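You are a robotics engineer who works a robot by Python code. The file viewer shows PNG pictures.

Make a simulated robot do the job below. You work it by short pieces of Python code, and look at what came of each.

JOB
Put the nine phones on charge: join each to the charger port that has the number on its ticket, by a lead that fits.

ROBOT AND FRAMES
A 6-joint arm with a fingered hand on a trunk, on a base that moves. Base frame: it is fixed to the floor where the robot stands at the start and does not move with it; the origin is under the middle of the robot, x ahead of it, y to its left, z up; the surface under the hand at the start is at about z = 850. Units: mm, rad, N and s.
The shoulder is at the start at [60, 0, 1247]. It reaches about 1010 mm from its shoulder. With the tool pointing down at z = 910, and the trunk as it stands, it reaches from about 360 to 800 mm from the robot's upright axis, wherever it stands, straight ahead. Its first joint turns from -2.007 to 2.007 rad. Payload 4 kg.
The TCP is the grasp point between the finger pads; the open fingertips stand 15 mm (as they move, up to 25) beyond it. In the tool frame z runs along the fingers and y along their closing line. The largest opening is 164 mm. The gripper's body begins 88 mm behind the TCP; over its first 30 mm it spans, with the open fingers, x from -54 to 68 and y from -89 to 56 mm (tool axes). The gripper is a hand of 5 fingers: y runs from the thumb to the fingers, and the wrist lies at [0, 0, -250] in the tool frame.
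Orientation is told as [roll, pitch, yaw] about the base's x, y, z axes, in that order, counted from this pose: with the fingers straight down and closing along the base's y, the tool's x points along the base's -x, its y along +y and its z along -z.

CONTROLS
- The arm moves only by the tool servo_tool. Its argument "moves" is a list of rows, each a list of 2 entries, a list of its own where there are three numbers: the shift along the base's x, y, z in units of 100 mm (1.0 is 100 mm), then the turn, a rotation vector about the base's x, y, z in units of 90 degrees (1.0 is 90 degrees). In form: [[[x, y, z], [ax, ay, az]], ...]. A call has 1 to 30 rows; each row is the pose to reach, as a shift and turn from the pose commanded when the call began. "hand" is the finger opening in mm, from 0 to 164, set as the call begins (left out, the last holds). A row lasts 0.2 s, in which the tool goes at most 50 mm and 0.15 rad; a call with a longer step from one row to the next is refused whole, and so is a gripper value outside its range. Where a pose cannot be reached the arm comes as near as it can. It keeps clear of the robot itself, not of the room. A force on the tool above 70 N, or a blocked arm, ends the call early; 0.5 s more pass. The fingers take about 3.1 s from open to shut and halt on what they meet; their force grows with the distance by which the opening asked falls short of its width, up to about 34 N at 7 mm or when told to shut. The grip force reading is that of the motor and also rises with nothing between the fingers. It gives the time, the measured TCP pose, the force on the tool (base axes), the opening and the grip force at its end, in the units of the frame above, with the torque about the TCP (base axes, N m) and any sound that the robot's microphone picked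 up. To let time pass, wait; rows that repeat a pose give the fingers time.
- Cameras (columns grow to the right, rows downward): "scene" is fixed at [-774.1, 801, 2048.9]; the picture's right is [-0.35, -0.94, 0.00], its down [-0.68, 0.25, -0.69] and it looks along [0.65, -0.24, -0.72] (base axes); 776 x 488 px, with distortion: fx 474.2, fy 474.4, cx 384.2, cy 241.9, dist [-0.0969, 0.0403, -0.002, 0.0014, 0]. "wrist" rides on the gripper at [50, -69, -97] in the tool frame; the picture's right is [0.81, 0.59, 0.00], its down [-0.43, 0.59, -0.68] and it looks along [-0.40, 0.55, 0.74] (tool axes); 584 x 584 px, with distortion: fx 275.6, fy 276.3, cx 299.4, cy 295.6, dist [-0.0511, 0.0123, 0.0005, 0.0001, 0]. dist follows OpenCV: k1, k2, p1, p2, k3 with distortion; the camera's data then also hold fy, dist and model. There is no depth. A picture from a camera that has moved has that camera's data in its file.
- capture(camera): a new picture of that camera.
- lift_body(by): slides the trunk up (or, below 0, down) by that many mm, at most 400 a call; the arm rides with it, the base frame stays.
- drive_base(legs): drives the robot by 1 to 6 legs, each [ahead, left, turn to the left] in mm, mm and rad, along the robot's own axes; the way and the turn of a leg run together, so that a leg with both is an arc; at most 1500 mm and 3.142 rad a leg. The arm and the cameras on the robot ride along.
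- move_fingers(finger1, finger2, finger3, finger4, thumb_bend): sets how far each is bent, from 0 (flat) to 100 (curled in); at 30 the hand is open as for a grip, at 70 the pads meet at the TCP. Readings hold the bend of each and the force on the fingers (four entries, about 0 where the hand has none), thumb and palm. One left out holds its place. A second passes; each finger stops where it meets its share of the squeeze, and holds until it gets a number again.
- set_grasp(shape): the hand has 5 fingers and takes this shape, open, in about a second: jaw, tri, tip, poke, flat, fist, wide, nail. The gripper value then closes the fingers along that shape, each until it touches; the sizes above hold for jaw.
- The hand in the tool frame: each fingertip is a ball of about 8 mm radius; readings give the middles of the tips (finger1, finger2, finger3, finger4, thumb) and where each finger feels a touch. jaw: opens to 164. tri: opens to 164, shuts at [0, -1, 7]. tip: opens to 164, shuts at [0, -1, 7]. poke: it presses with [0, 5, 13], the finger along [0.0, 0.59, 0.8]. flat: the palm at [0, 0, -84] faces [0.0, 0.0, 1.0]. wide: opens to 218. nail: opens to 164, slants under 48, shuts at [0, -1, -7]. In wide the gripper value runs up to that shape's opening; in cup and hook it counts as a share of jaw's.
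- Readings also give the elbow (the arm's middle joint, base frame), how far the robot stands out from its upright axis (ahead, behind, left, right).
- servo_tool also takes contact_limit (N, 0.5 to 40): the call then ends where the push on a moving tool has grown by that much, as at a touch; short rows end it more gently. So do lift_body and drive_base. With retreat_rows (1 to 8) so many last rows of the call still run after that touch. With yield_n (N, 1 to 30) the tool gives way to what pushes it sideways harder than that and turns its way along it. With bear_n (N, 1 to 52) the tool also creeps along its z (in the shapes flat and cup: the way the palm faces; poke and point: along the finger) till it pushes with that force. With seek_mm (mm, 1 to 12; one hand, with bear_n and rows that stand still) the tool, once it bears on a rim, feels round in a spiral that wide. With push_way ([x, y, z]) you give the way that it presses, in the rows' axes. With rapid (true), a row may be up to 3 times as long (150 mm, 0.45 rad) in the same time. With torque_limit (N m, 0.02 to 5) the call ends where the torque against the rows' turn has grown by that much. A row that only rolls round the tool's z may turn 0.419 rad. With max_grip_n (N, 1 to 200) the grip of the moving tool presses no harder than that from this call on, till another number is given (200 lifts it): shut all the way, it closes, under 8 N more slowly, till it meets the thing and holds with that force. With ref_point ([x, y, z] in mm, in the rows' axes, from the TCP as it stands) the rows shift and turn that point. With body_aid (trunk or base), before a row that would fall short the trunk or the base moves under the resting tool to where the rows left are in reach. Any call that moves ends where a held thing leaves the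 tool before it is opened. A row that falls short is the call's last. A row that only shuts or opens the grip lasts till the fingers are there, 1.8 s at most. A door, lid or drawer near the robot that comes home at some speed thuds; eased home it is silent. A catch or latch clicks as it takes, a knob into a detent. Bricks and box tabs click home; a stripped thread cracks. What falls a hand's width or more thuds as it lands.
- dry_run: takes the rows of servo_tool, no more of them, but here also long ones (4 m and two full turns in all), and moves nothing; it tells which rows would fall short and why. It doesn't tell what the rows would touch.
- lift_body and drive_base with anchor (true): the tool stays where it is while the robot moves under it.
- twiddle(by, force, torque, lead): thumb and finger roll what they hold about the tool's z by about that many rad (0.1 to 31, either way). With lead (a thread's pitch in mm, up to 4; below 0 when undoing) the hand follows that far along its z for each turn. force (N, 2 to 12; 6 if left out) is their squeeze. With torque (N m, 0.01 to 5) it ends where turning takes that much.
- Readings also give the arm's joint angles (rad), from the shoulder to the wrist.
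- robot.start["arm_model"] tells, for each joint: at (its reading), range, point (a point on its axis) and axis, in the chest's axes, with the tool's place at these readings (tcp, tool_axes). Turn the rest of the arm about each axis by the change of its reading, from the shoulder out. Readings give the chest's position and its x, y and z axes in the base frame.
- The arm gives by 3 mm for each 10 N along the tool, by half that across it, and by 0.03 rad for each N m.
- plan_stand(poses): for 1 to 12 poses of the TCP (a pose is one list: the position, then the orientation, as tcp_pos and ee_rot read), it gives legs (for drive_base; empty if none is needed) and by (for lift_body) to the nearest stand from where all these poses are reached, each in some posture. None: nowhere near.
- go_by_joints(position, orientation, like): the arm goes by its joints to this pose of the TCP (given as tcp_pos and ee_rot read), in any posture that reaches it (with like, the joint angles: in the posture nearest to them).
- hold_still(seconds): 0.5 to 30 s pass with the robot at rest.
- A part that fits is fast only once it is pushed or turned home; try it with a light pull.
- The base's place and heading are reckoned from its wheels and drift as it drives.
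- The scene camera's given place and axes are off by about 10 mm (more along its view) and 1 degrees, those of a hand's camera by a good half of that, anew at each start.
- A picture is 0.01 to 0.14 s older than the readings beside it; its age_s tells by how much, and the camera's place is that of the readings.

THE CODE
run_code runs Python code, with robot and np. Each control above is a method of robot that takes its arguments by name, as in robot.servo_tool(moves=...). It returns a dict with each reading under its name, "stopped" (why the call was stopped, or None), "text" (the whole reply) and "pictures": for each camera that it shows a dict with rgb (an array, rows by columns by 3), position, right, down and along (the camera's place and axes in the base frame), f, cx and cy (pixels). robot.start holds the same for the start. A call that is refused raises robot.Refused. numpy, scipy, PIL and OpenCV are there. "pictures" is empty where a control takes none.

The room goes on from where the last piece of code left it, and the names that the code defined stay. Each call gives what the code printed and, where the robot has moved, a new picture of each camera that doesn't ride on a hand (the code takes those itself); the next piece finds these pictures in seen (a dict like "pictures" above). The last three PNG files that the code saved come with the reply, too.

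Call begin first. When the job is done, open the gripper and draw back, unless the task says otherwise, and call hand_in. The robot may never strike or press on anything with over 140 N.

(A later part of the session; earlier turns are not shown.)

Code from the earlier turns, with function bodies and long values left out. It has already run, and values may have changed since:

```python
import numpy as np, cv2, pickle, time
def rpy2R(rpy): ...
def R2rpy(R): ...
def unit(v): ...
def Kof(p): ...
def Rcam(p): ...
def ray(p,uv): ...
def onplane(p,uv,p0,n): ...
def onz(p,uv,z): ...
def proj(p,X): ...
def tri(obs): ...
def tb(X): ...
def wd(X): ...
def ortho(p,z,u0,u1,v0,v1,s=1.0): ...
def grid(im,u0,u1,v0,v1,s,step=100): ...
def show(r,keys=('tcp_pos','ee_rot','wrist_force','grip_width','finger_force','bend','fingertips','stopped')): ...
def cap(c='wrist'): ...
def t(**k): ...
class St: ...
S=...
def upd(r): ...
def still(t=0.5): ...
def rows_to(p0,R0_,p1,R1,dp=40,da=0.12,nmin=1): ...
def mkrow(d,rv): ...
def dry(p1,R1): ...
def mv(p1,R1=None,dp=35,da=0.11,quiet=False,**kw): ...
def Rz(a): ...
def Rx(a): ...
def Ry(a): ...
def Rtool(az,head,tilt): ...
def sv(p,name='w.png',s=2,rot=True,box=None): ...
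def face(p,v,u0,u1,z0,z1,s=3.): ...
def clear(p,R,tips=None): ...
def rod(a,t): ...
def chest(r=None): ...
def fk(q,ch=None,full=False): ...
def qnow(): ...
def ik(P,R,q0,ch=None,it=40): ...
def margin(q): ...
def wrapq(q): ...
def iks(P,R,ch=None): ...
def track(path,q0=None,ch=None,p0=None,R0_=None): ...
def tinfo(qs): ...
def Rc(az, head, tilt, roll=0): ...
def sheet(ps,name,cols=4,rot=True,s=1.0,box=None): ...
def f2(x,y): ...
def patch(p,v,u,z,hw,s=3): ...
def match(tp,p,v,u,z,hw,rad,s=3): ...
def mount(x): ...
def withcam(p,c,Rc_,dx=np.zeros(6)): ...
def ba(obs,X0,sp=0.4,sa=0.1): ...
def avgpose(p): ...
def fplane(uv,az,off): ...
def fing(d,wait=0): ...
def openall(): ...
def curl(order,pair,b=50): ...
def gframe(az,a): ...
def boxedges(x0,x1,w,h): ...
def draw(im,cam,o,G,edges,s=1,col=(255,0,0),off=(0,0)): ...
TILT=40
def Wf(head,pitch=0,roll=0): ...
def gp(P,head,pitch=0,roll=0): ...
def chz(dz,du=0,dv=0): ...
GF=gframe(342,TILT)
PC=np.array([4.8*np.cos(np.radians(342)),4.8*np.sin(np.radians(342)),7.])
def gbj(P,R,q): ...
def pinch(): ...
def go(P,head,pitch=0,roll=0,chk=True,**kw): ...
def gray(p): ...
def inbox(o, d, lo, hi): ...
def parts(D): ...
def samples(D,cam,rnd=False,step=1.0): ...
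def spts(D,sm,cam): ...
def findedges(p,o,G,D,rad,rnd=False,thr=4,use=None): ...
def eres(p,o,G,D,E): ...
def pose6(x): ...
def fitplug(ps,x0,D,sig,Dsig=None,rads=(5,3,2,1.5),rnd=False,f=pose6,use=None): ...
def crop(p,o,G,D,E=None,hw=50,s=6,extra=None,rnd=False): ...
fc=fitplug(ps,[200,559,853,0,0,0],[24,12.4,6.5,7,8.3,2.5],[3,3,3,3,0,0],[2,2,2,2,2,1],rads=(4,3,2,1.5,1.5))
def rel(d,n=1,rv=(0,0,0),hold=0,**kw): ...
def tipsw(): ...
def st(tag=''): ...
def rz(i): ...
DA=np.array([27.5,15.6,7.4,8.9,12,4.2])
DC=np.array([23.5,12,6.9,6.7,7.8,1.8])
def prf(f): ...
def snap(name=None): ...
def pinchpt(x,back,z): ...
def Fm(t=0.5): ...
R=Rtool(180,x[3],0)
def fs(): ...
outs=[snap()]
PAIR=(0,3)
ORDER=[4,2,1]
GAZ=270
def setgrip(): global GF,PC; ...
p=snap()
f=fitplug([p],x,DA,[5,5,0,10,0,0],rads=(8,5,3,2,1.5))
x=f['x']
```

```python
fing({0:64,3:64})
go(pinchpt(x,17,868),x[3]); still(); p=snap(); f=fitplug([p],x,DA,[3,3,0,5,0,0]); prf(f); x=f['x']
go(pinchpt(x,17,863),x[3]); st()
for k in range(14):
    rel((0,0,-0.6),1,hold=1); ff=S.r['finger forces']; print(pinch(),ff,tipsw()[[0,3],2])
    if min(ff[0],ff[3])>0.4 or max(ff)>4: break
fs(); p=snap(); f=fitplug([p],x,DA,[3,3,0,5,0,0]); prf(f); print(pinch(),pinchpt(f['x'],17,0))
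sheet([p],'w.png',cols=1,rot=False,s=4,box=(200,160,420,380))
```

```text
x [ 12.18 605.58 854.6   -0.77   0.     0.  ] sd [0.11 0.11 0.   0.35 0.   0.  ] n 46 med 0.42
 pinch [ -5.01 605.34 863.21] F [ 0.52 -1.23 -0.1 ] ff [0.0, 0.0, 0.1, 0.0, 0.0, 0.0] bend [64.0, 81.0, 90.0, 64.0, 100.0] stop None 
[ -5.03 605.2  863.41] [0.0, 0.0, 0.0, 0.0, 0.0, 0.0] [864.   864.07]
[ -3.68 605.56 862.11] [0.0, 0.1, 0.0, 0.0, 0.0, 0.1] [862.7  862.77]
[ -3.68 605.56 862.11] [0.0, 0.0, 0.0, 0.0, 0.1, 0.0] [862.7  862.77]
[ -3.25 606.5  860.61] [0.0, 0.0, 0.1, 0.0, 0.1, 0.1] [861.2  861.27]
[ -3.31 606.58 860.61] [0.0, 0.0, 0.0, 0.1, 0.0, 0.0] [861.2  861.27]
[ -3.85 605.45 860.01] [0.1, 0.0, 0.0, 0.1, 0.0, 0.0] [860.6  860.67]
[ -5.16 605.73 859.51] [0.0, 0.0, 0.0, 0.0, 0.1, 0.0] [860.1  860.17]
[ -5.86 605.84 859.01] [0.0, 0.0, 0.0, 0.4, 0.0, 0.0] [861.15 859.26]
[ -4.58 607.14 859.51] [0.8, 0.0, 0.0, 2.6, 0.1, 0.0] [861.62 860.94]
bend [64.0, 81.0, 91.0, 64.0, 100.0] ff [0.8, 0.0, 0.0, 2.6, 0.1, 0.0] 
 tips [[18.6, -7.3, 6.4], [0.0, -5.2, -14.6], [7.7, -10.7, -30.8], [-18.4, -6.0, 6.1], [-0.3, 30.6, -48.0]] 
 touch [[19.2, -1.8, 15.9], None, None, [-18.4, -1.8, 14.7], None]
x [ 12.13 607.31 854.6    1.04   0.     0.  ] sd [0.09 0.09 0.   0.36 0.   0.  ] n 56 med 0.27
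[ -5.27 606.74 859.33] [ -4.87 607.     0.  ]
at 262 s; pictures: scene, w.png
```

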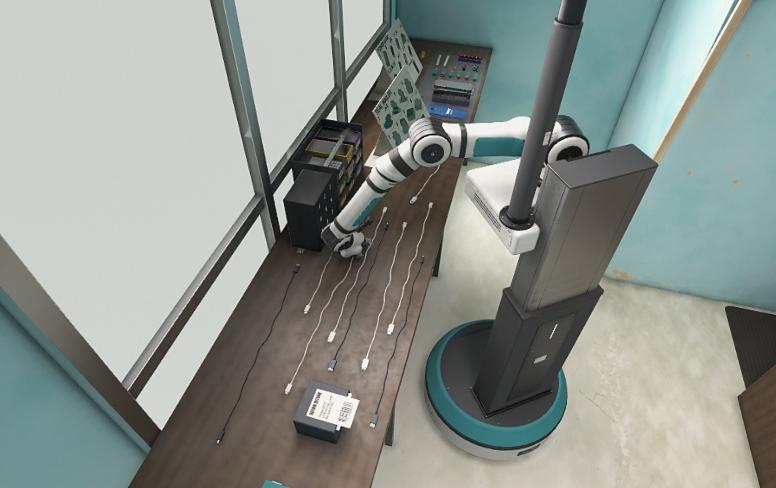

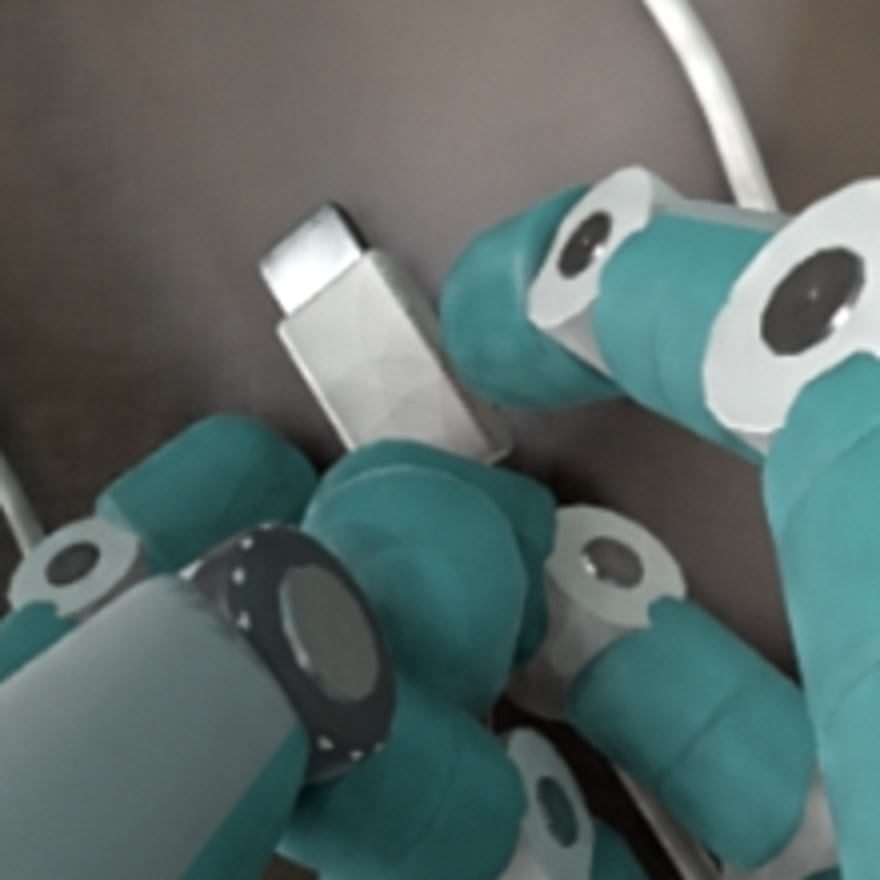

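```python
rel((0,0,1.2),1,hold=1); st(); outs=[]
for b in (66,67.5,69,72):
    fing({0:b,3:b}); st(b); print(rz(0),rz(3),S.r.get('touch')); outs.append(snap())
sheet(outs,'w.png',cols=4,rot=False,s=2.2,box=(200,160,420,380))
```

```text
pinch [ -5.24 605.67 859.21] F [-0.11  0.66  0.6 ] ff [0.1, 0.0, 0.1, 0.0, 0.0, 0.1] bend [64.0, 81.0, 91.0, 63.0, 100.0] stop stopped in row 2: the held thing left the tool; the commanded pose is now the measured one 
66 pinch [ -5.3  605.75 859.41] F [0.21 0.15 0.27] ff [0.2, 0.0, 0.0, 0.2, 0.0, 0.0] bend [66.0, 81.0, 91.0, 67.0, 100.0] stop None 
[16.03  0.16  6.7 ] [15.53 -0.42  6.4 ] None
67.5 pinch [ -5.18 605.59 859.51] F [0.02 0.06 1.74] ff [3.2, 0.1, 0.0, 4.2, 0.0, 0.0] bend [69.0, 81.0, 91.0, 66.0, 100.0] stop None 
[12.59  0.73  5.4 ] [17.12 -1.04  6.7 ] [[6.1, -2.4, 7.1], None, None, [-11.3, -1.9, 8.8], None]
69 pinch [ -6.96 606.53 862.94] F [-1.6  -0.41  4.6 ] ff [8.2, 0.1, 0.0, 9.4, 0.0, 0.0] bend [67.0, 81.0, 91.0, 64.0, 100.0] stop None 
[11.51 -0.47  8.5 ] [14.64  0.08 10.5 ] [[6.3, -2.3, 10.3], None, None, [-9.2, -3.8, 12.3], None]
72 pinch [ -6.87 606.23 862.84] F [-1.22 -0.09  6.72] ff [6.6, 0.1, 0.0, 8.9, 0.0, 0.1] bend [68.0, 81.0, 91.0, 65.0, 100.0] stop None 
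[11.1   0.14  7.6 ] [15.53 -0.1  10.2 ] [[7.3, -1.2, 10.0], None, None, [-10.4, -1.7, 12.5], None]
at 268 s; pictures: scene, w.png
```

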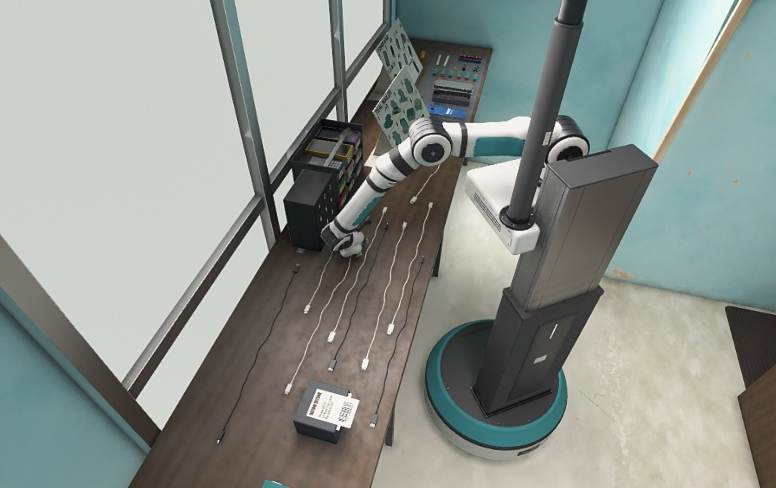

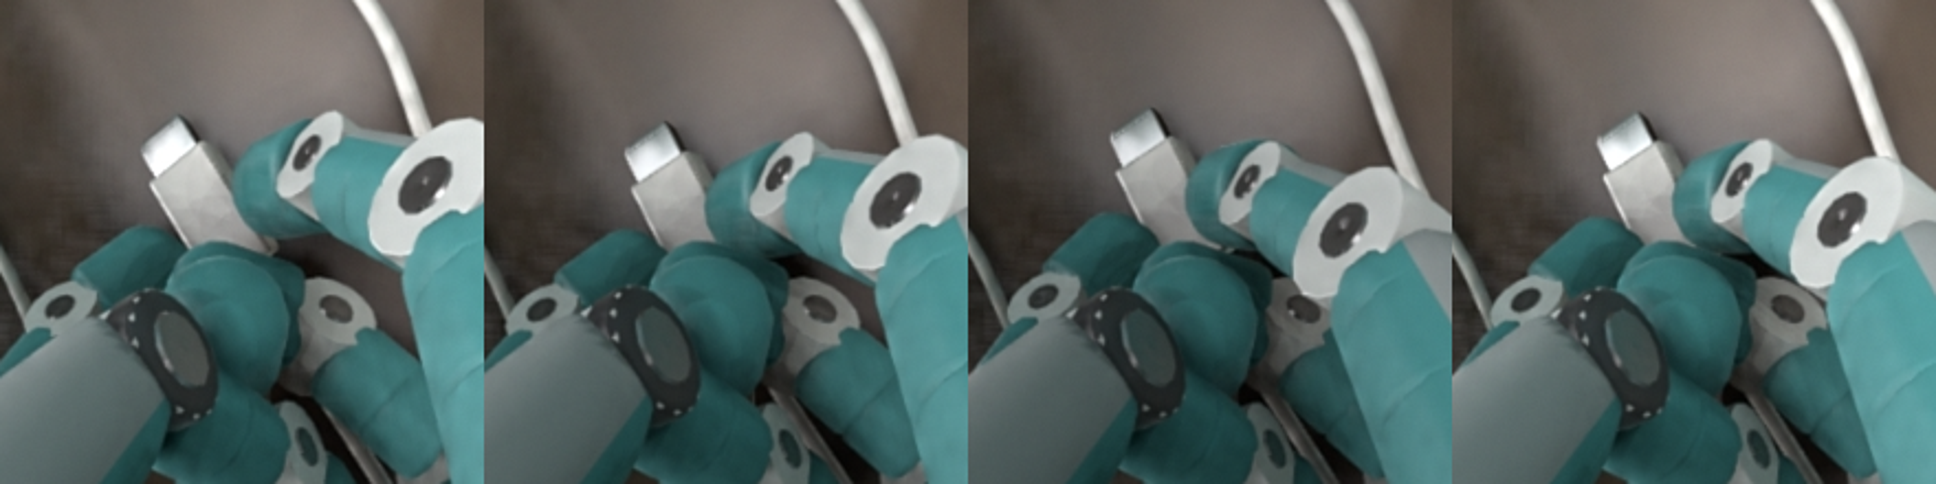

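```python
outs=[]
for k in range(4):
    rel((0,0,4),2,hold=1); still(); st(); print(rz(0),rz(3),S.r.get('touch')); outs.append(snap())
sheet(outs,'w.png',cols=4,rot=False,s=2.2,box=(200,160,420,380))
```

```text
pinch [ -4.48 605.97 864.92] F [ 1.02 -0.42  5.19] ff [4.8, 0.0, 0.0, 4.8, 0.0, 0.1] bend [70.0, 81.0, 91.0, 68.0, 100.0] stop None 
[7.47 0.64 5.  ] [10.98 -0.83  7.2 ] [[6.1, -0.3, 12.5], None, None, [-9.5, -1.0, 11.8], None]
 pinch [ -6.02 606.22 868.61] F [-0.16  0.09 -0.16] ff [0.0, 0.0, 0.0, 0.0, 0.0, 0.0] bend [73.0, 82.0, 91.0, 71.0, 100.0] stop None 
[3.56 2.31 1.9 ] [ 8.11 -1.9   5.  ] None
 pinch [ -4.56 605.92 871.51] F [ 0.11 -0.07 -0.24] ff [0.1, 0.0, 0.1, 0.0, 0.1, 0.0] bend [73.0, 82.0, 91.0, 71.0, 100.0] stop None 
[3.56 2.31 1.9 ] [ 8.11 -1.9   5.  ] None
 pinch [ -4.77 606.88 875.71] F [-0.15 -0.25 -0.19] ff [0.0, 0.0, 0.0, 0.1, 0.0, 0.1] bend [73.0, 82.0, 91.0, 71.0, 100.0] stop None 
[3.56 2.31 1.9 ] [ 8.11 -1.9   5.  ] None
at 274 s; pictures: scene, w.png
```

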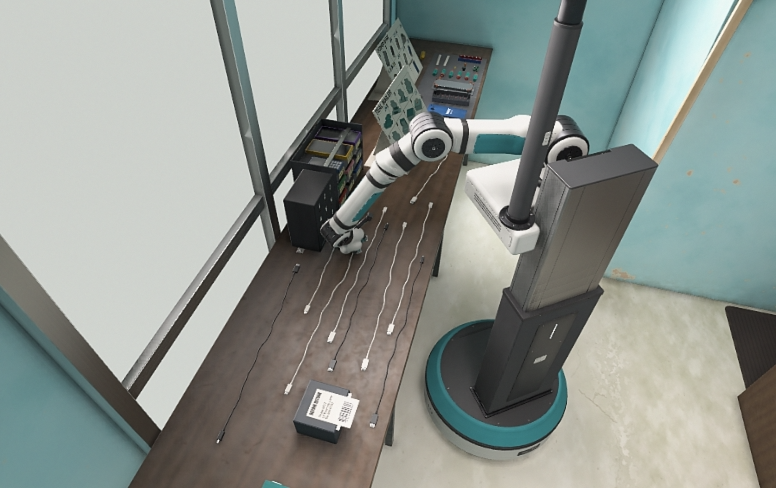

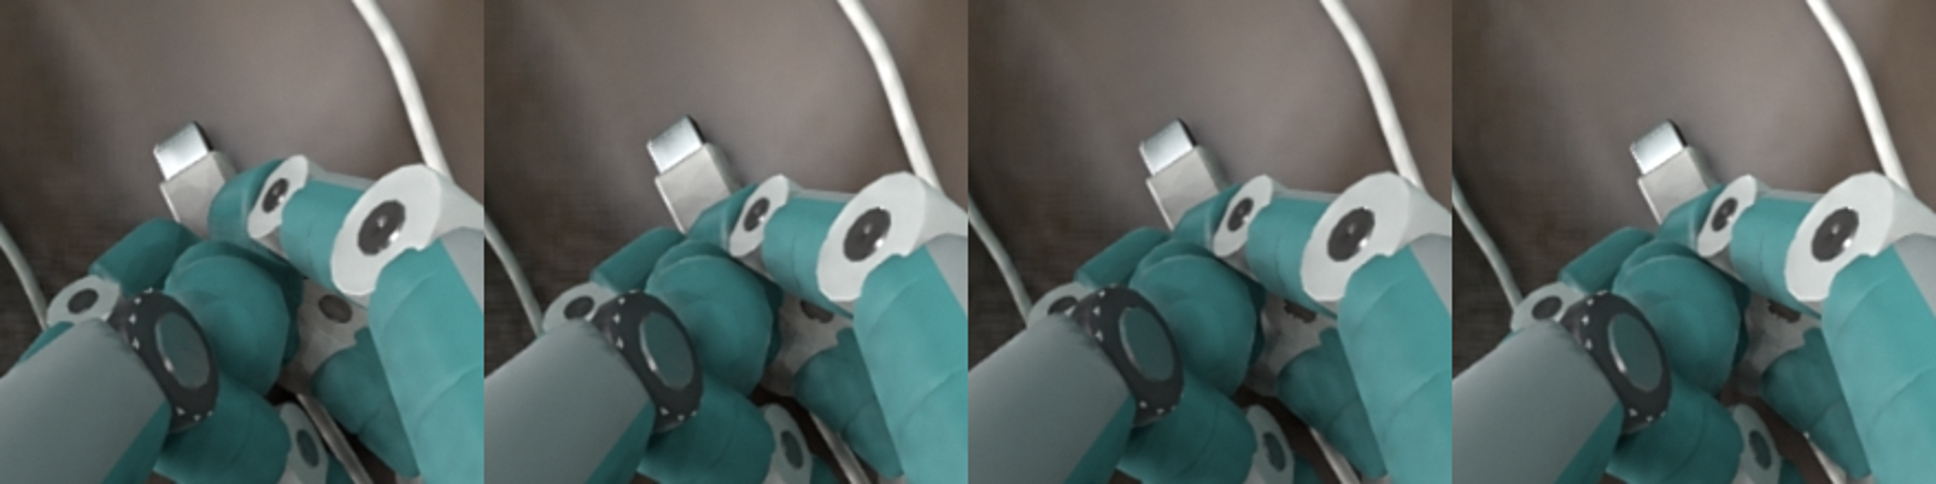

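```python
fing({0:55,3:55}); go(pinchpt(x,17,900),x[3]); still(); p=snap(); f=fitplug([p],x,DA,[5,5,0,10,0,0],rads=(8,5,3,2,1.5)); prf(f); x=f['x']
go((0,540,990),0)
fing({0:40,3:40}); fing({1:45},1); fing({2:45},1); fing({4:100}); fing({0:100},1); fing({3:100},1); fing({1:57,2:57},0.5); fs()
GAZ=90;TILT=25
def setgrip(off=20.):
    global GF,PC
    GF=gframe(GAZ,TILT); PC=np.array([off*np.cos(np.radians(GAZ)),off*np.sin(np.radians(GAZ)),7.])
setgrip()
print(tinfo(track([gp((0,540,990),0),gp(pinchpt(x,17,860),x[3])])), iks(*gp(pinchpt(x,17,860),x[3])))
```

```text
x [ 13.75 606.37 854.6   -1.8    0.     0.  ] sd [0.09 0.11 0.   0.39 0.   0.  ] n 70 med 0.41
bend [92.0, 56.0, 56.0, 80.0, 100.0] ff [0.0, 0.1, 0.0, 0.0, 0.0, 0.0] 
 tips [[-14.2, 6.2, -31.7], [21.9, 30.6, 7.2], [-22.0, 30.1, 7.1], [-0.5, 0.5, -13.9], [0.2, 31.8, -49.9]] 
 touch None
{'margin': 0.36, 'step': 0.09, 'end': array([-1.24,  1.3 ,  1.28, -0.58,  0.81,  2.36])} [array([-1.24,  1.3 ,  1.28, -0.58,  0.81,  2.36]), array([-1.24,  1.3 ,  1.28,  2.56, -0.81, -0.78])]
at 290 s; pictures: scene
```

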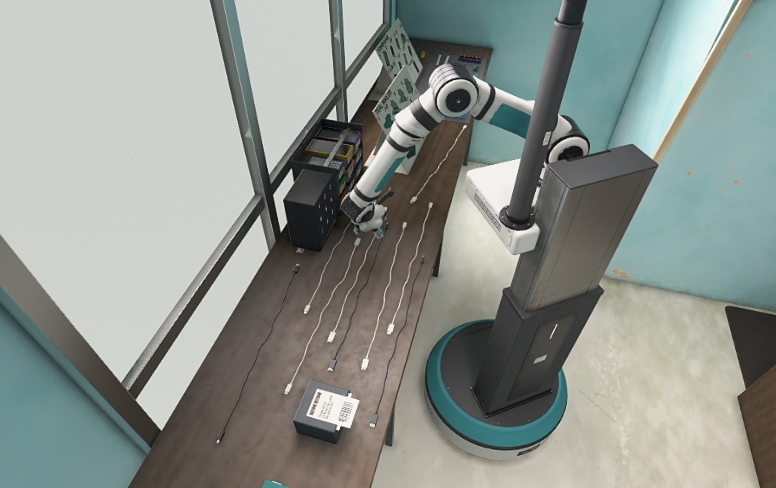

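```python
go((0,540,990),0); go(pinchpt(x,17,900),x[3]); still(); a=snap(); f=fitplug([a],x,DA,[3,3,0,5,0,0]); prf(f)
fing({1:60,2:60}); go(pinchpt(x,17,872),x[3]); still(); b=snap(); f=fitplug([b],x,DA,[3,3,0,5,0,0]); prf(f); fs(); print(tipsw())
sheet([a,b],'w.png',cols=2,rot=False,s=1.6)
```

```text
x [ 13.14 606.83 854.6   -0.7    0.     0.  ] sd [0.14 0.08 0.   0.31 0.   0.  ] n 98 med 0.15
x [ 13.68 605.99 854.6   -0.67   0.     0.  ] sd [0.18 0.1  0.   0.35 0.   0.  ] n 53 med 0.12
bend [92.0, 60.0, 60.0, 80.0, 100.0] ff [0.0, 0.1, 0.0, 0.1, 0.1, 0.0] 
 tips [[-15.5, 5.7, -33.5], [17.8, 23.7, 7.1], [-16.9, 23.3, 7.0], [0.3, 0.8, -14.0], [0.3, 31.9, -51.3]] 
 touch None
[[-32.6  591.34 902.88]
 [  1.7  623.77 873.68]
 [  0.45 589.09 873.64]
 [-28.4  607.02 883.12]
 [-16.01 606.77 930.08]]
at 300 s; pictures: scene, w.png
```

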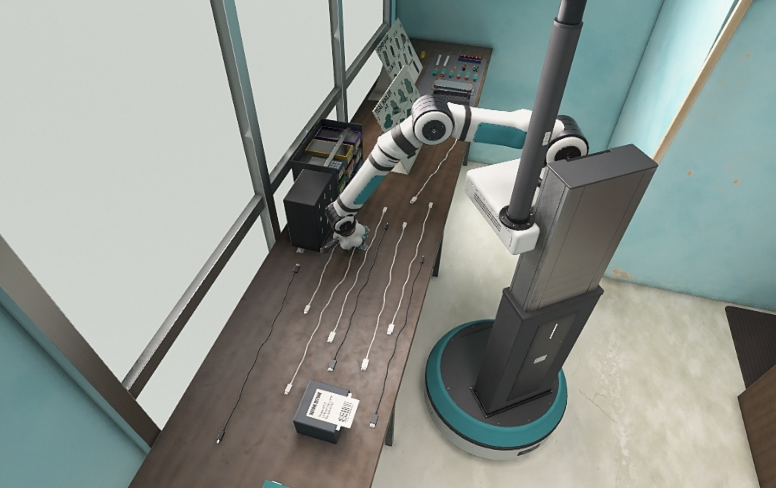

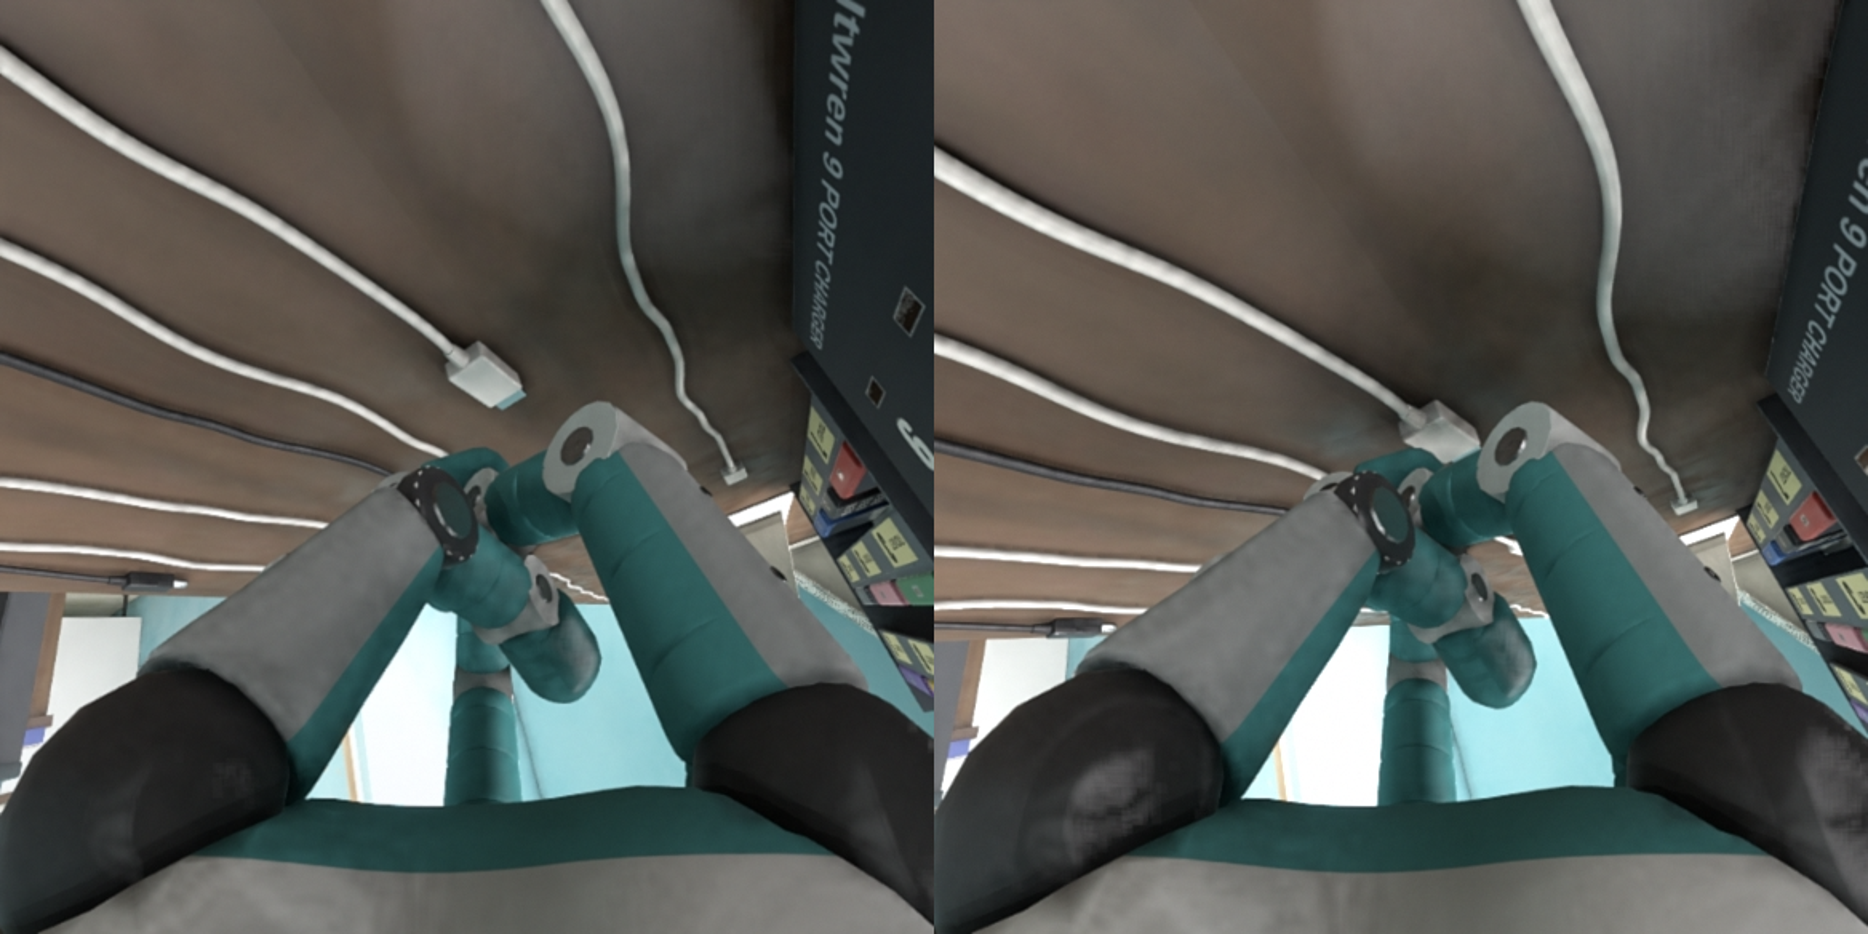

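```python
x=f['x']
def touchdown(idx,z0=862,n=16,thr=0.4):
    for k in range(n):
        rel((0,0,-0.6),1,hold=1); ff=S.r['finger forces']
        if max(ff[i] for i in range(5))>thr: break
    print('touch at',pinch(),ff,tipsw()[list(idx),2])
go(pinchpt(x,18,862),x[3]); st()
touchdown((1,2)); fs()
rel((0,0,1.5),1,hold=1); st(); outs=[]
for b in (61.5,63,64.5,67):
    fing({1:b,2:b}); st(b); print(rz(1),rz(2),S.r.get('touch')); outs.append(snap())
for k in range(4):
    rel((0,0,4),2,hold=1); still(); st(); print(rz(1),rz(2),S.r.get('touch')); outs.append(snap())
sheet(outs,'w.png',cols=4,rot=False,s=2.2,box=(200,160,420,380))
```

```text
pinch [ -5.17 607.07 863.12] F [0.57 0.91 0.2 ] ff [0.0, 0.0, 0.1, 0.0, 0.1, 0.1] bend [92.0, 60.0, 60.0, 80.0, 100.0] stop None 
touch at [ -4.37 606.3  858.84] [0.1, 0.0, 1.9, 0.0, 0.0, 0.0] [861.51 860.48]
bend [92.0, 60.0, 60.0, 80.0, 100.0] ff [0.1, 0.0, 1.9, 0.0, 0.0, 0.0] 
 tips [[-15.5, 5.7, -33.5], [17.2, 22.7, 5.3], [-16.7, 23.6, 6.9], [1.2, 2.2, -14.1], [0.4, 31.1, -51.1]] 
 touch [None, None, [-20.2, 19.4, 16.3], None, None]
 pinch [ -5.59 605.3  858.68] F [ 0.21  0.4  -0.2 ] ff [0.0, 0.1, 0.0, 0.0, 0.0, 0.0] bend [92.0, 60.0, 60.0, 80.0, 100.0] stop None 
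61.5 pinch [ -5.53 605.72 858.98] F [-0.11 -0.08  0.17] ff [0.1, 0.1, 0.1, 0.0, 0.0, 0.1] bend [93.0, 61.0, 61.0, 80.0, 100.0] stop None 
[25.65 -0.77  6.9 ] [27.22  0.37  7.3 ] None
63 pinch [ -5.68 605.26 858.64] F [0.9  0.29 3.89] ff [0.0, 3.4, 3.4, 0.0, 0.1, 0.0] bend [92.0, 62.0, 64.0, 80.0, 100.0] stop None 
[25.83 -1.87  5.9 ] [20.7  -1.45  5.  ] [None, [10.8, 19.4, 8.2], [-5.6, 18.0, 7.5], None, None]
64.5 pinch [ -6.38 605.75 861.31] F [1.81 0.35 7.26] ff [0.1, 11.6, 4.8, 0.1, 0.0, 0.0] bend [93.0, 62.0, 62.0, 80.0, 100.0] stop None 
[22.77  0.47  8.9 ] [24.3  -3.81  7.2 ] [None, [13.4, 17.5, 15.8], [-6.6, 22.7, 14.2], None, None]
67 pinch [ -6.11 609.1  865.88] F [ 2.49  1.   14.47] ff [0.0, 2.0, 17.0, 0.0, 0.0, 0.0] bend [93.0, 70.0, 60.0, 80.0, 100.0] stop None 
[ 9.07 -0.58  5.5 ] [24.93 -4.14 11.8 ] [None, [1.6, 8.9, 14.1], [-11.1, 19.7, 15.8], None, None]
 pinch [ -4.89 608.13 868.29] F [ 4.18  2.24 11.39] ff [0.1, 2.0, 11.7, 0.0, 0.1, 0.1] bend [93.0, 70.0, 60.0, 81.0, 100.0] stop None 
[ 9.07 -0.58  5.5 ] [22.82 -1.25 13.4 ] [None, [2.5, 7.9, 13.6], [-11.8, 16.8, 18.0], None, None]
 pinch [ -3.46 606.62 869.5 ] F [0.67 0.7  2.96] ff [0.0, 0.1, 3.4, 0.0, 0.0, 0.0] bend [93.0, 70.0, 68.0, 81.0, 100.0] stop None 
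[8.64 2.57 6.1 ] [ 9.06 20.98  6.7 ] [None, None, [-27.2, -7.6, 11.6], None, None]
 pinch [ -4.81 607.12 871.9 ] F [ 0.3  -0.16  0.  ] ff [0.0, 0.0, 0.0, 0.0, 0.0, 0.0] bend [93.0, 70.0, 68.0, 81.0, 100.0] stop None 
[8.64 2.57 6.1 ] [ 8.26 22.43  6.6 ] None
 pinch [ -4.87 605.84 876.9 ] F [0.18 0.14 0.01] ff [0.0, 0.1, 0.0, 0.0, 0.0, 0.1] bend [93.0, 70.0, 68.0, 81.0, 100.0] stop None 
[8.64 2.57 6.1 ] [ 8.26 22.43  6.6 ] None
at 316 s; pictures: scene, w.png
```

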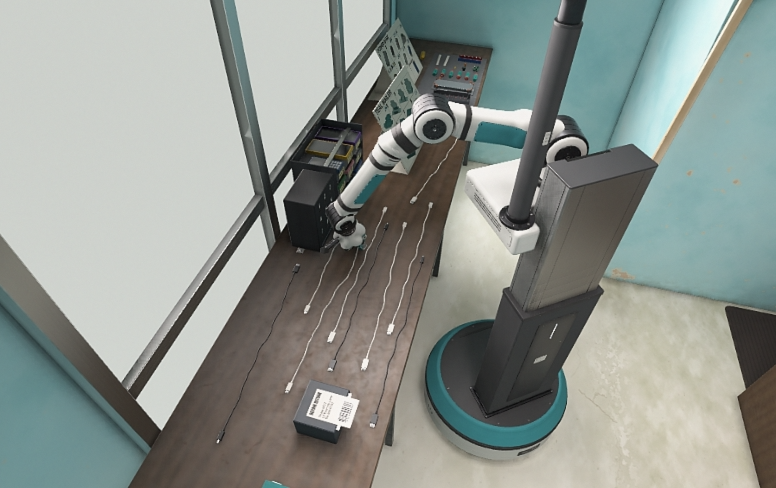

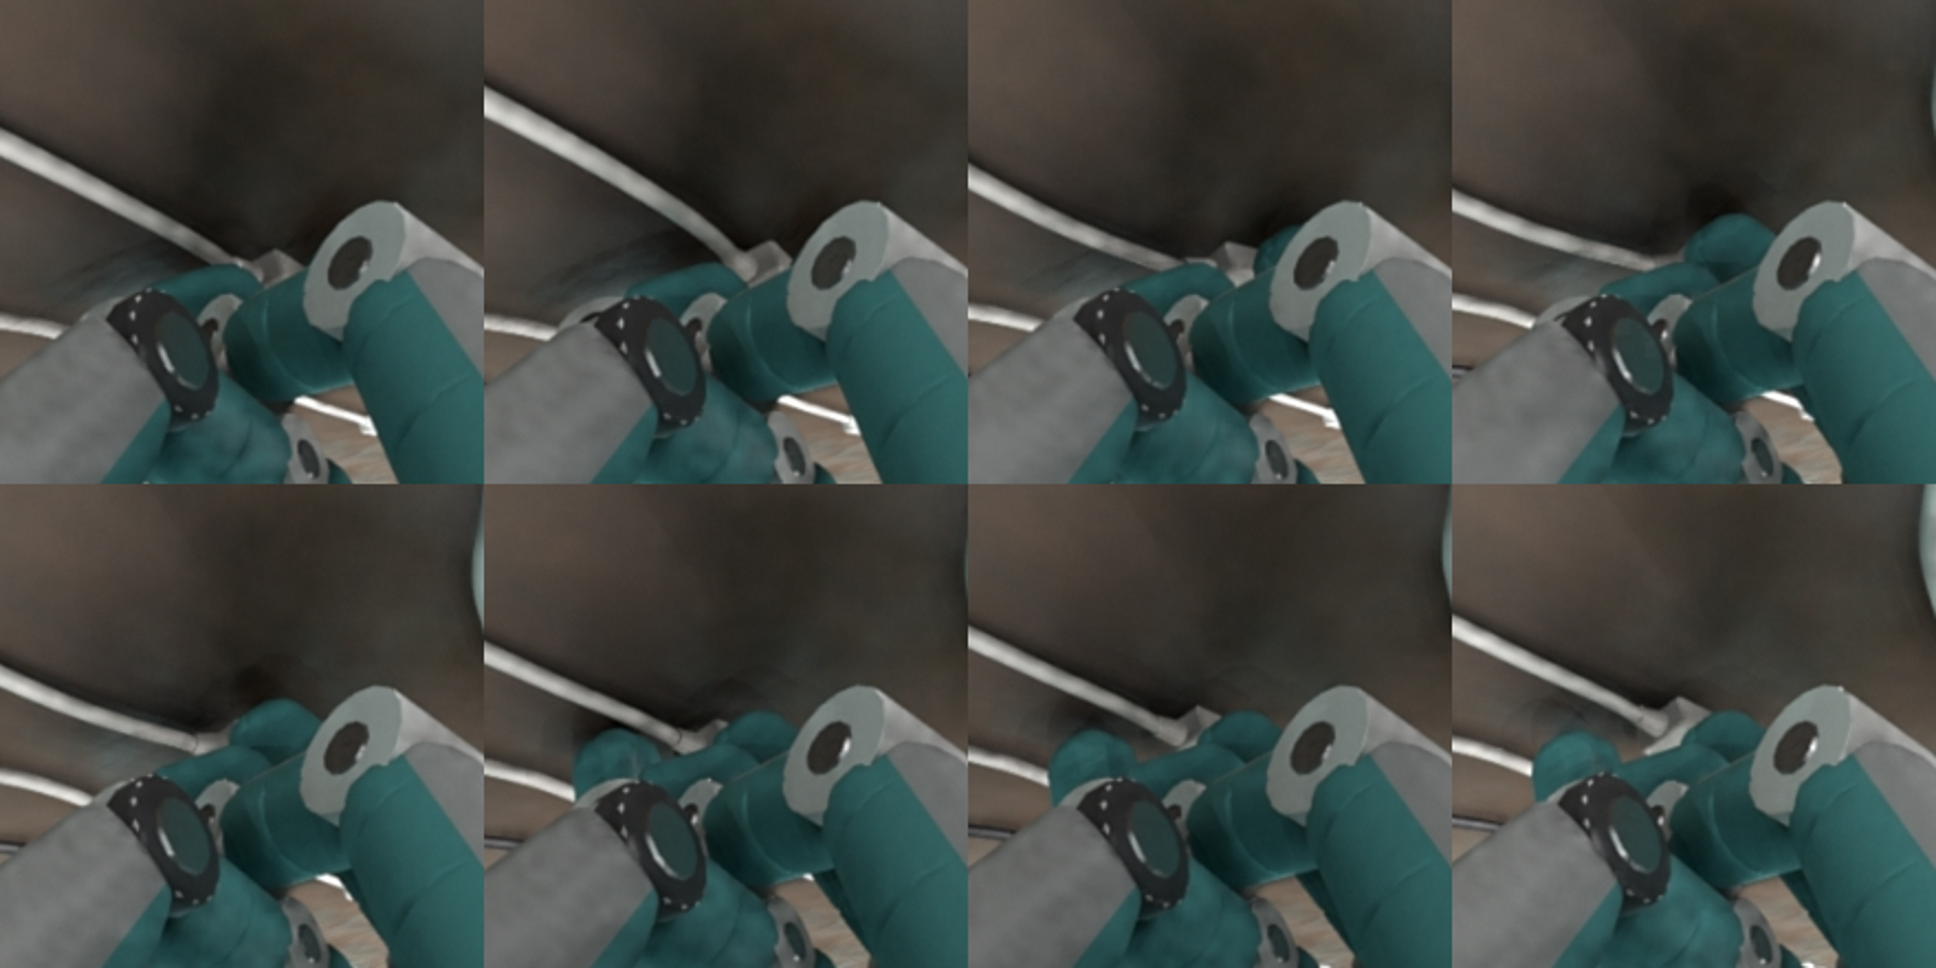

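```python
rel((0,0,30),2); fing({1:45,2:45},1.5); fs(); p=snap(); f=fitplug([p],x,DA,[6,6,0,15,0,0],rads=(10,6,4,3,2,1.5)); prf(f); x=f['x']
go((0,540,1000),0)
fing({3:40},1); fing({0:40},1); fing({4:40},1)
upd(robot.set_grasp(shape='nail')); rel((0,0,0),1,hold=3,hand=28); fs()
R=Rtool(180,x[3],0); print(tinfo(track([(wd(pinchpt(x,14,1000)),R)])))
sheet([crop(p,*pose6(x),DA,f['E'][0])],'w.png',cols=1,rot=False)
```

```text
bend [93.0, 45.0, 45.0, 81.0, 100.0] ff [0.0, 0.0, 0.1, 0.1, 0.0, 0.1] 
 tips [[-15.5, 5.3, -34.9], [34.3, 48.0, 6.5], [-34.8, 47.0, 7.4], [4.7, 4.0, -13.9], [0.2, 30.8, -50.3]] 
 touch None
x [ 17.63 601.44 854.6    6.72   0.     0.  ] sd [0.13 0.09 0.   0.37 0.   0.  ] n 99 med 0.20
bend [5.0, 69.0, 70.0, 0.0, 57.0] ff [0.0, 0.1, 0.1, 0.0, 0.0, 0.0] 
 tips [[110.2, -35.9, -7.9], [12.6, 17.2, -7.5], [-13.0, 17.4, -7.6], [-111.8, -35.8, -10.3], [-0.3, -21.8, -7.1]] 
 touch None
{'margin': 0.62, 'step': 0.1, 'end': array([-1.02,  0.85,  1.65,  0.  ,  0.64, -0.04])}
at 332 s; pictures: scene, w.png
```

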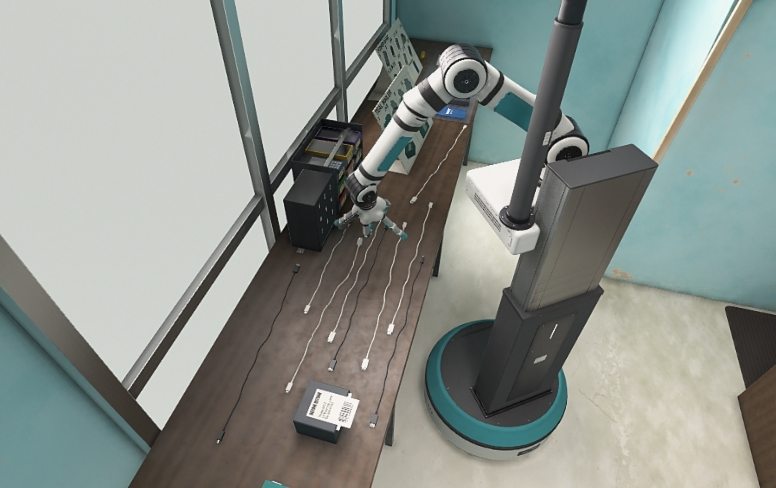

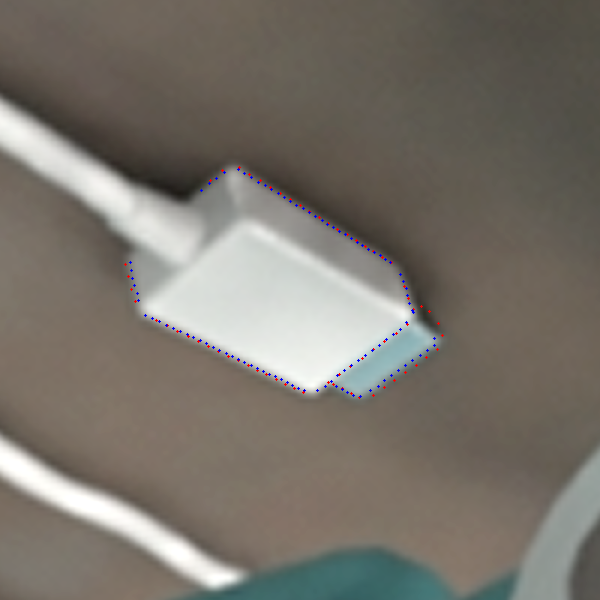

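```python
def nailpick(x,D,az=180,grip=5,rnd=False):
    back=(D[0]+0.5)/2
    R=Rtool(az,x[3],0)
    mv(wd(pinchpt(x,back,900)),R,quiet=True); mv(wd(pinchpt(x,back,872)),R,quiet=True); still(); p=snap(); f=fitplug([p],x,D,[3,3,0,5,0,0],rnd=rnd); prf(f); x=f['x']
    R=Rtool(az,x[3],0); mv(wd(pinchpt(x,back,857))-R@[0,-2,0],R,quiet=True)
    rel((0,0,-10),10,contact_limit=2.5); print('down',tb(S.p),S.r['finger forces'])
    rel((0,0,0),1,hold=5,hand=0,max_grip_n=grip,bear_n=3); print('grip',S.r['grip_width'],S.r['finger forces'])
    rel((0,0,24),3,hold=1); print('up',S.r['grip_width'],S.r['finger forces'],S.r['stopped'])
def tpose(x):
    # plug pose in the tool frame -> world; x=(fwd,left,up,yaw,pitch,roll) in grip frame
    return S.last['tcp']+S.last['R']@(PC+GF@x[:3]), S.last['R']@GF@Rz(x[3])@Ry(-x[4])@Rx(x[5])
mv(wd(pinchpt(x,14,1000)),R); nailpick(x,DA)
GAZ=180;TILT=0; GF=gframe(180,0); PC=np.array([0,-2,-7.])
still(); p=snap(); f=fitplug([p],[14,0,-4,0,0,0],DA,[3,2,2,4,5,5],f=tpose); prf(f); xh=f['x']
sheet([crop(p,*tpose(xh),DA,f['E'][0])],'w.png',cols=1,rot=False)
```

```text
at [   5.21  599.53 1000.1 ] err [-1.49  0.27 -0.1 ] [ 0.07 -0.11  0.11] q [-1.02  0.84  0.    1.66  0.01  0.64 -0.05] F [ 0.17 -0.74 -0.3 ]
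x [ 17.05 599.67 854.6    7.22   0.     0.  ] sd [0.09 0.09 0.   0.31 0.   0.  ] n 60 med 0.06
down [  0.82 599.8  850.3 ] [0.0, 0.1, 0.1, 0.1, 0.5, 0.1]
grip 17.9 [2.4, 1.6, 1.7, 2.1, 3.2, 0.0]
up 17.9 [0.1, 1.4, 1.7, 0.0, 3.2, 0.1] None
x [15.15  0.28 -2.07  0.2  -2.12 -0.84] sd [0.43 0.39 0.56 0.71 1.16 1.4 ] n 49 med 0.13
at 345 s; pictures: scene, w.png
```

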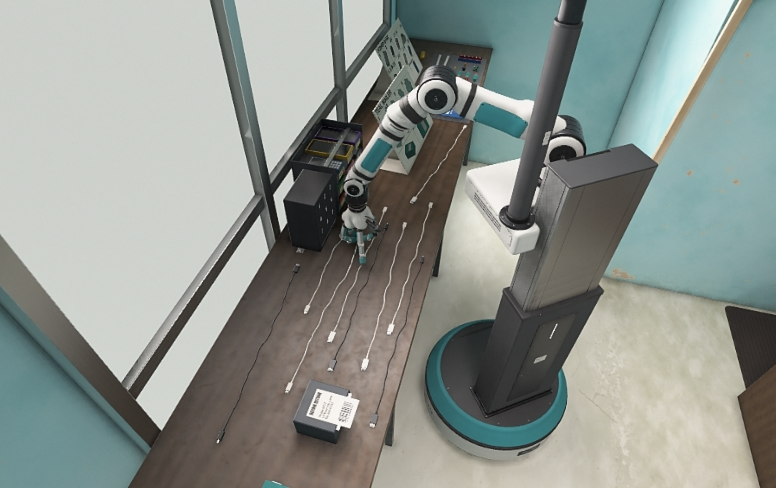

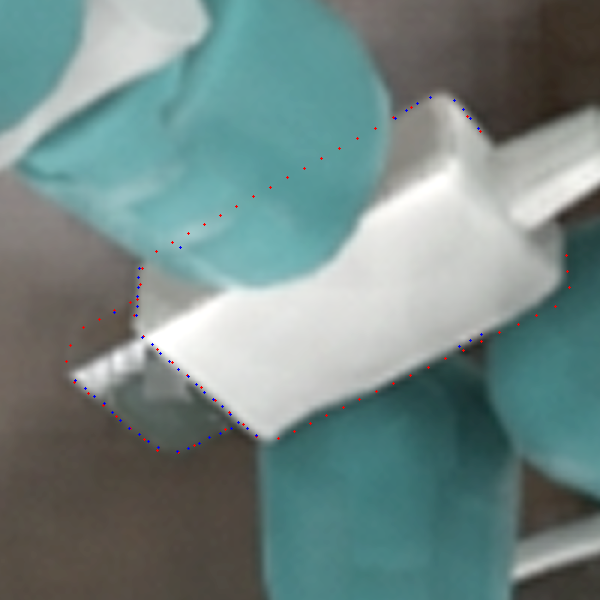

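```python
go((60,590,885),0); go((188,559.4,885),-6); still(); a=snap(); f=fitplug([a],fc['x'],DC,[3,3,0,5,0,0]); prf(f); xc=f['x']
P=pinchpt(xc,11,869); go(P,-6); rel((0,0,-8),16,contact_limit=2); st(); b=snap()
rel((0,0,0),1,hold=2,hand=30); rel((0,0,25),3); still(); c=snap()
x=np.array([P[0]+15,P[1]-1.5,862,-6,0,0]); f=fitplug([c],x,DA,[3,3,1,5,3,3]); prf(f); x=f['x']
sheet([a,b,c],'w.png',cols=3,rot=False,s=2.8,box=(200,160,420,380))
```

```text
x [200.89 559.53 854.54  -0.29   0.     0.  ] sd [0.47 0.55 0.   1.89 0.   0.  ] n 19 med 0.08
 pinch [190.45 561.45 863.59] F [-0.07  0.94  0.8 ] ff [0.0, 1.7, 2.0, 0.0, 3.7, 0.0] bend [14.0, 72.0, 72.0, 14.0, 60.0] stop stopped in row 15: the force on the tool changed by as much as was asked; the commanded pose now lies on the row's line, as far along as the tool got 
x [205.79 559.52 862.02  -3.42  -3.7    1.78] sd [0.43 0.44 0.73 0.83 1.2  2.03] n 64 med 0.11
at 355 s; pictures: scene, w.png
```

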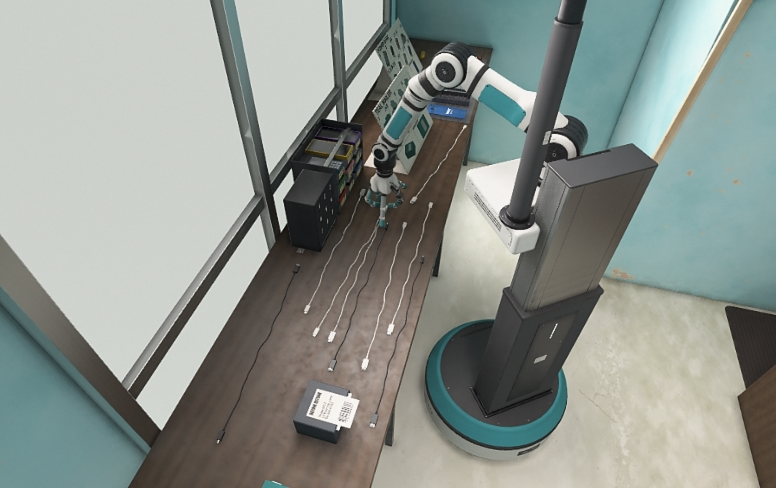

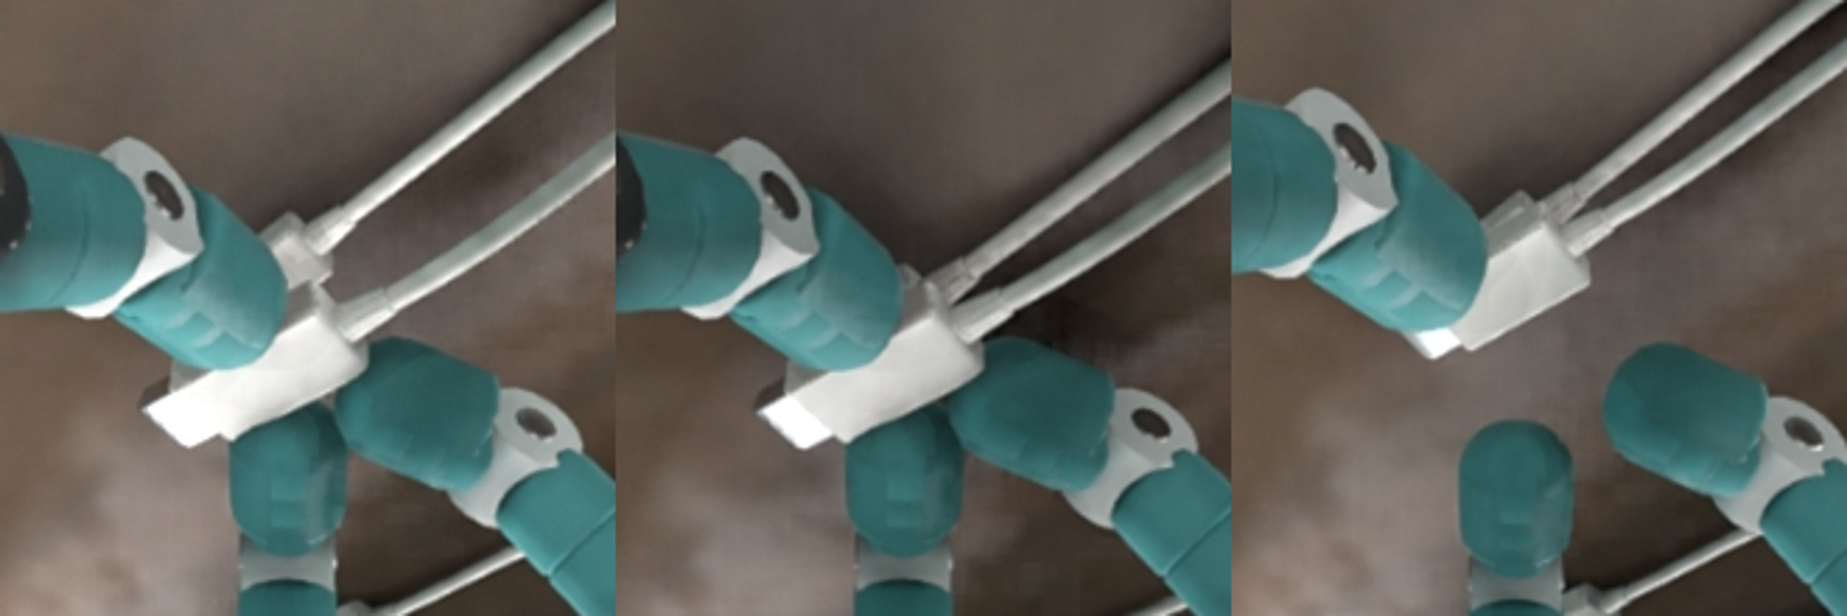

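```python
rel((0,0,100),4)
upd(robot.set_grasp(shape='jaw')); still(1)
PAIR=(0,3); ORDER=[4,2,1]; GAZ=270; TILT=40; setgrip(4.8)
fing({i:45 for i in range(5)},0.5); curl(ORDER,PAIR); fing({0:62,3:62},1); fs()
go((180,560,980),x[3]); go(pinchpt(x,17,880),x[3]); still(); p=snap(); x[4:]=0; f=fitplug([p],x,DA,[3,3,0,5,0,0]); prf(f); x=f['x']
go(pinchpt(x,17,862),x[3]); still(); p=snap(); f=fitplug([p],x,DA,[3,3,0,5,0,0]); prf(f); x=f['x']; go(pinchpt(x,17,861.5),x[3]); st()
outs=[]
for b in (65,67,69,72):
    fing({0:b,3:b}); st(b); print(rz(0),rz(3),S.r.get('touch')); outs.append(snap())
for k in range(4):
    rel((0,0,3),2,hold=1); still(1); st(); print(rz(0),rz(3),S.r.get('touch')); outs.append(snap())
sheet(outs,'w.png',cols=4,rot=False,s=2.2,box=(200,160,420,380))
```

```text
bend [51.0, 62.0, 80.0, 54.0, 99.0] ff [0.0, 0.1, 0.0, 0.0, 0.1, 0.0] 
 tips [[40.5, -13.5, 10.3], [15.3, 20.8, 5.5], [3.7, -3.3, -13.6], [-38.2, -12.2, 9.9], [-0.3, 28.0, -40.3]] 
 touch None
x [205.63 559.29 862.02  -5.45   0.     0.  ] sd [0.09 0.08 0.   0.41 0.   0.  ] n 61 med 0.17
x [207.39 562.39 862.02   1.39   0.     0.  ] sd [0.13 0.07 0.   0.4  0.   0.  ] n 72 med 0.46
 pinch [191.8  563.1  859.44] F [ 0.04 -0.22  1.4 ] ff [0.0, 0.1, 0.1, 0.0, 0.0, 0.0] bend [62.0, 78.0, 88.0, 62.0, 100.0] stop None 
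65 pinch [191.98 562.83 859.23] F [-0.58 -0.07  0.5 ] ff [0.1, 0.0, 0.0, 0.0, 0.1, 0.0] bend [64.0, 78.0, 88.0, 65.0, 100.0] stop None 
[18.31 -0.04  7.4 ] [18.66 -0.49  6.9 ] None
67 pinch [192.14 562.95 859.33] F [-0.13  0.11  0.62] ff [1.7, 0.1, 0.0, 2.7, 0.0, 0.1] bend [66.0, 78.0, 89.0, 66.0, 100.0] stop None 
[14.46  0.49  7.2 ] [15.6  -1.81  7.1 ] [[7.7, -4.2, 8.0], None, None, [-11.5, -1.7, 10.3], None]
69 pinch [191.86 563.   859.53] F [-0.02  0.55  1.58] ff [2.4, 0.1, 0.0, 2.5, 0.1, 0.1] bend [66.0, 79.0, 89.0, 66.0, 100.0] stop None 
[15.14 -0.65  7.5 ] [15.6  -1.81  7.1 ] [[9.8, -4.4, 11.0], None, None, [-11.2, -2.1, 11.1], None]
72 pinch [192.06 562.89 859.13] F [0.03 0.2  0.8 ] ff [0.6, 0.1, 0.0, 1.1, 0.1, 0.1] bend [66.0, 79.0, 89.0, 66.0, 100.0] stop None 
[15.28  0.23  6.9 ] [15.6  -1.81  7.1 ] [[9.1, -4.9, 8.1], None, None, [-10.4, -1.5, 11.3], None]
 pinch [191.73 563.52 862.95] F [ 0.03  0.1  -0.39] ff [0.6, 0.1, 0.1, 0.6, 0.0, 0.0] bend [66.0, 78.0, 89.0, 66.0, 100.0] stop None 
[15.28  0.23  6.9 ] [15.6  -1.81  7.1 ] [[7.7, -4.3, 7.6], None, None, [-8.0, -4.0, 7.4], None]
 pinch [192.66 561.24 864.84] F [-0.08  0.23 -0.06] ff [0.6, 0.0, 0.0, 0.7, 0.0, 0.0] bend [66.0, 78.0, 88.0, 66.0, 100.0] stop None 
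[15.28  0.23  6.9 ] [15.6  -1.81  7.1 ] [[8.5, -5.6, 7.1], None, None, [-8.1, -4.2, 6.4], None]
 pinch [192.01 561.26 869.43] F [-0.09 -0.    0.2 ] ff [0.6, 0.1, 0.0, 0.6, 0.0, 0.0] bend [66.0, 78.0, 88.0, 66.0, 100.0] stop None 
[15.28  0.23  6.9 ] [15.6  -1.81  7.1 ] [[8.1, -5.3, 7.7], None, None, [-7.6, -4.3, 6.7], None]
 pinch [192.   562.98 872.54] F [ 0.16 -0.25 -0.44] ff [0.6, 0.0, 0.0, 0.6, 0.0, 0.0] bend [66.0, 78.0, 88.0, 66.0, 100.0] stop None 
[15.28  0.23  6.9 ] [15.6  -1.81  7.1 ] [[8.0, -5.6, 7.4], None, None, [-8.5, -4.2, 6.8], None]
at 390 s; pictures: scene, w.png
```

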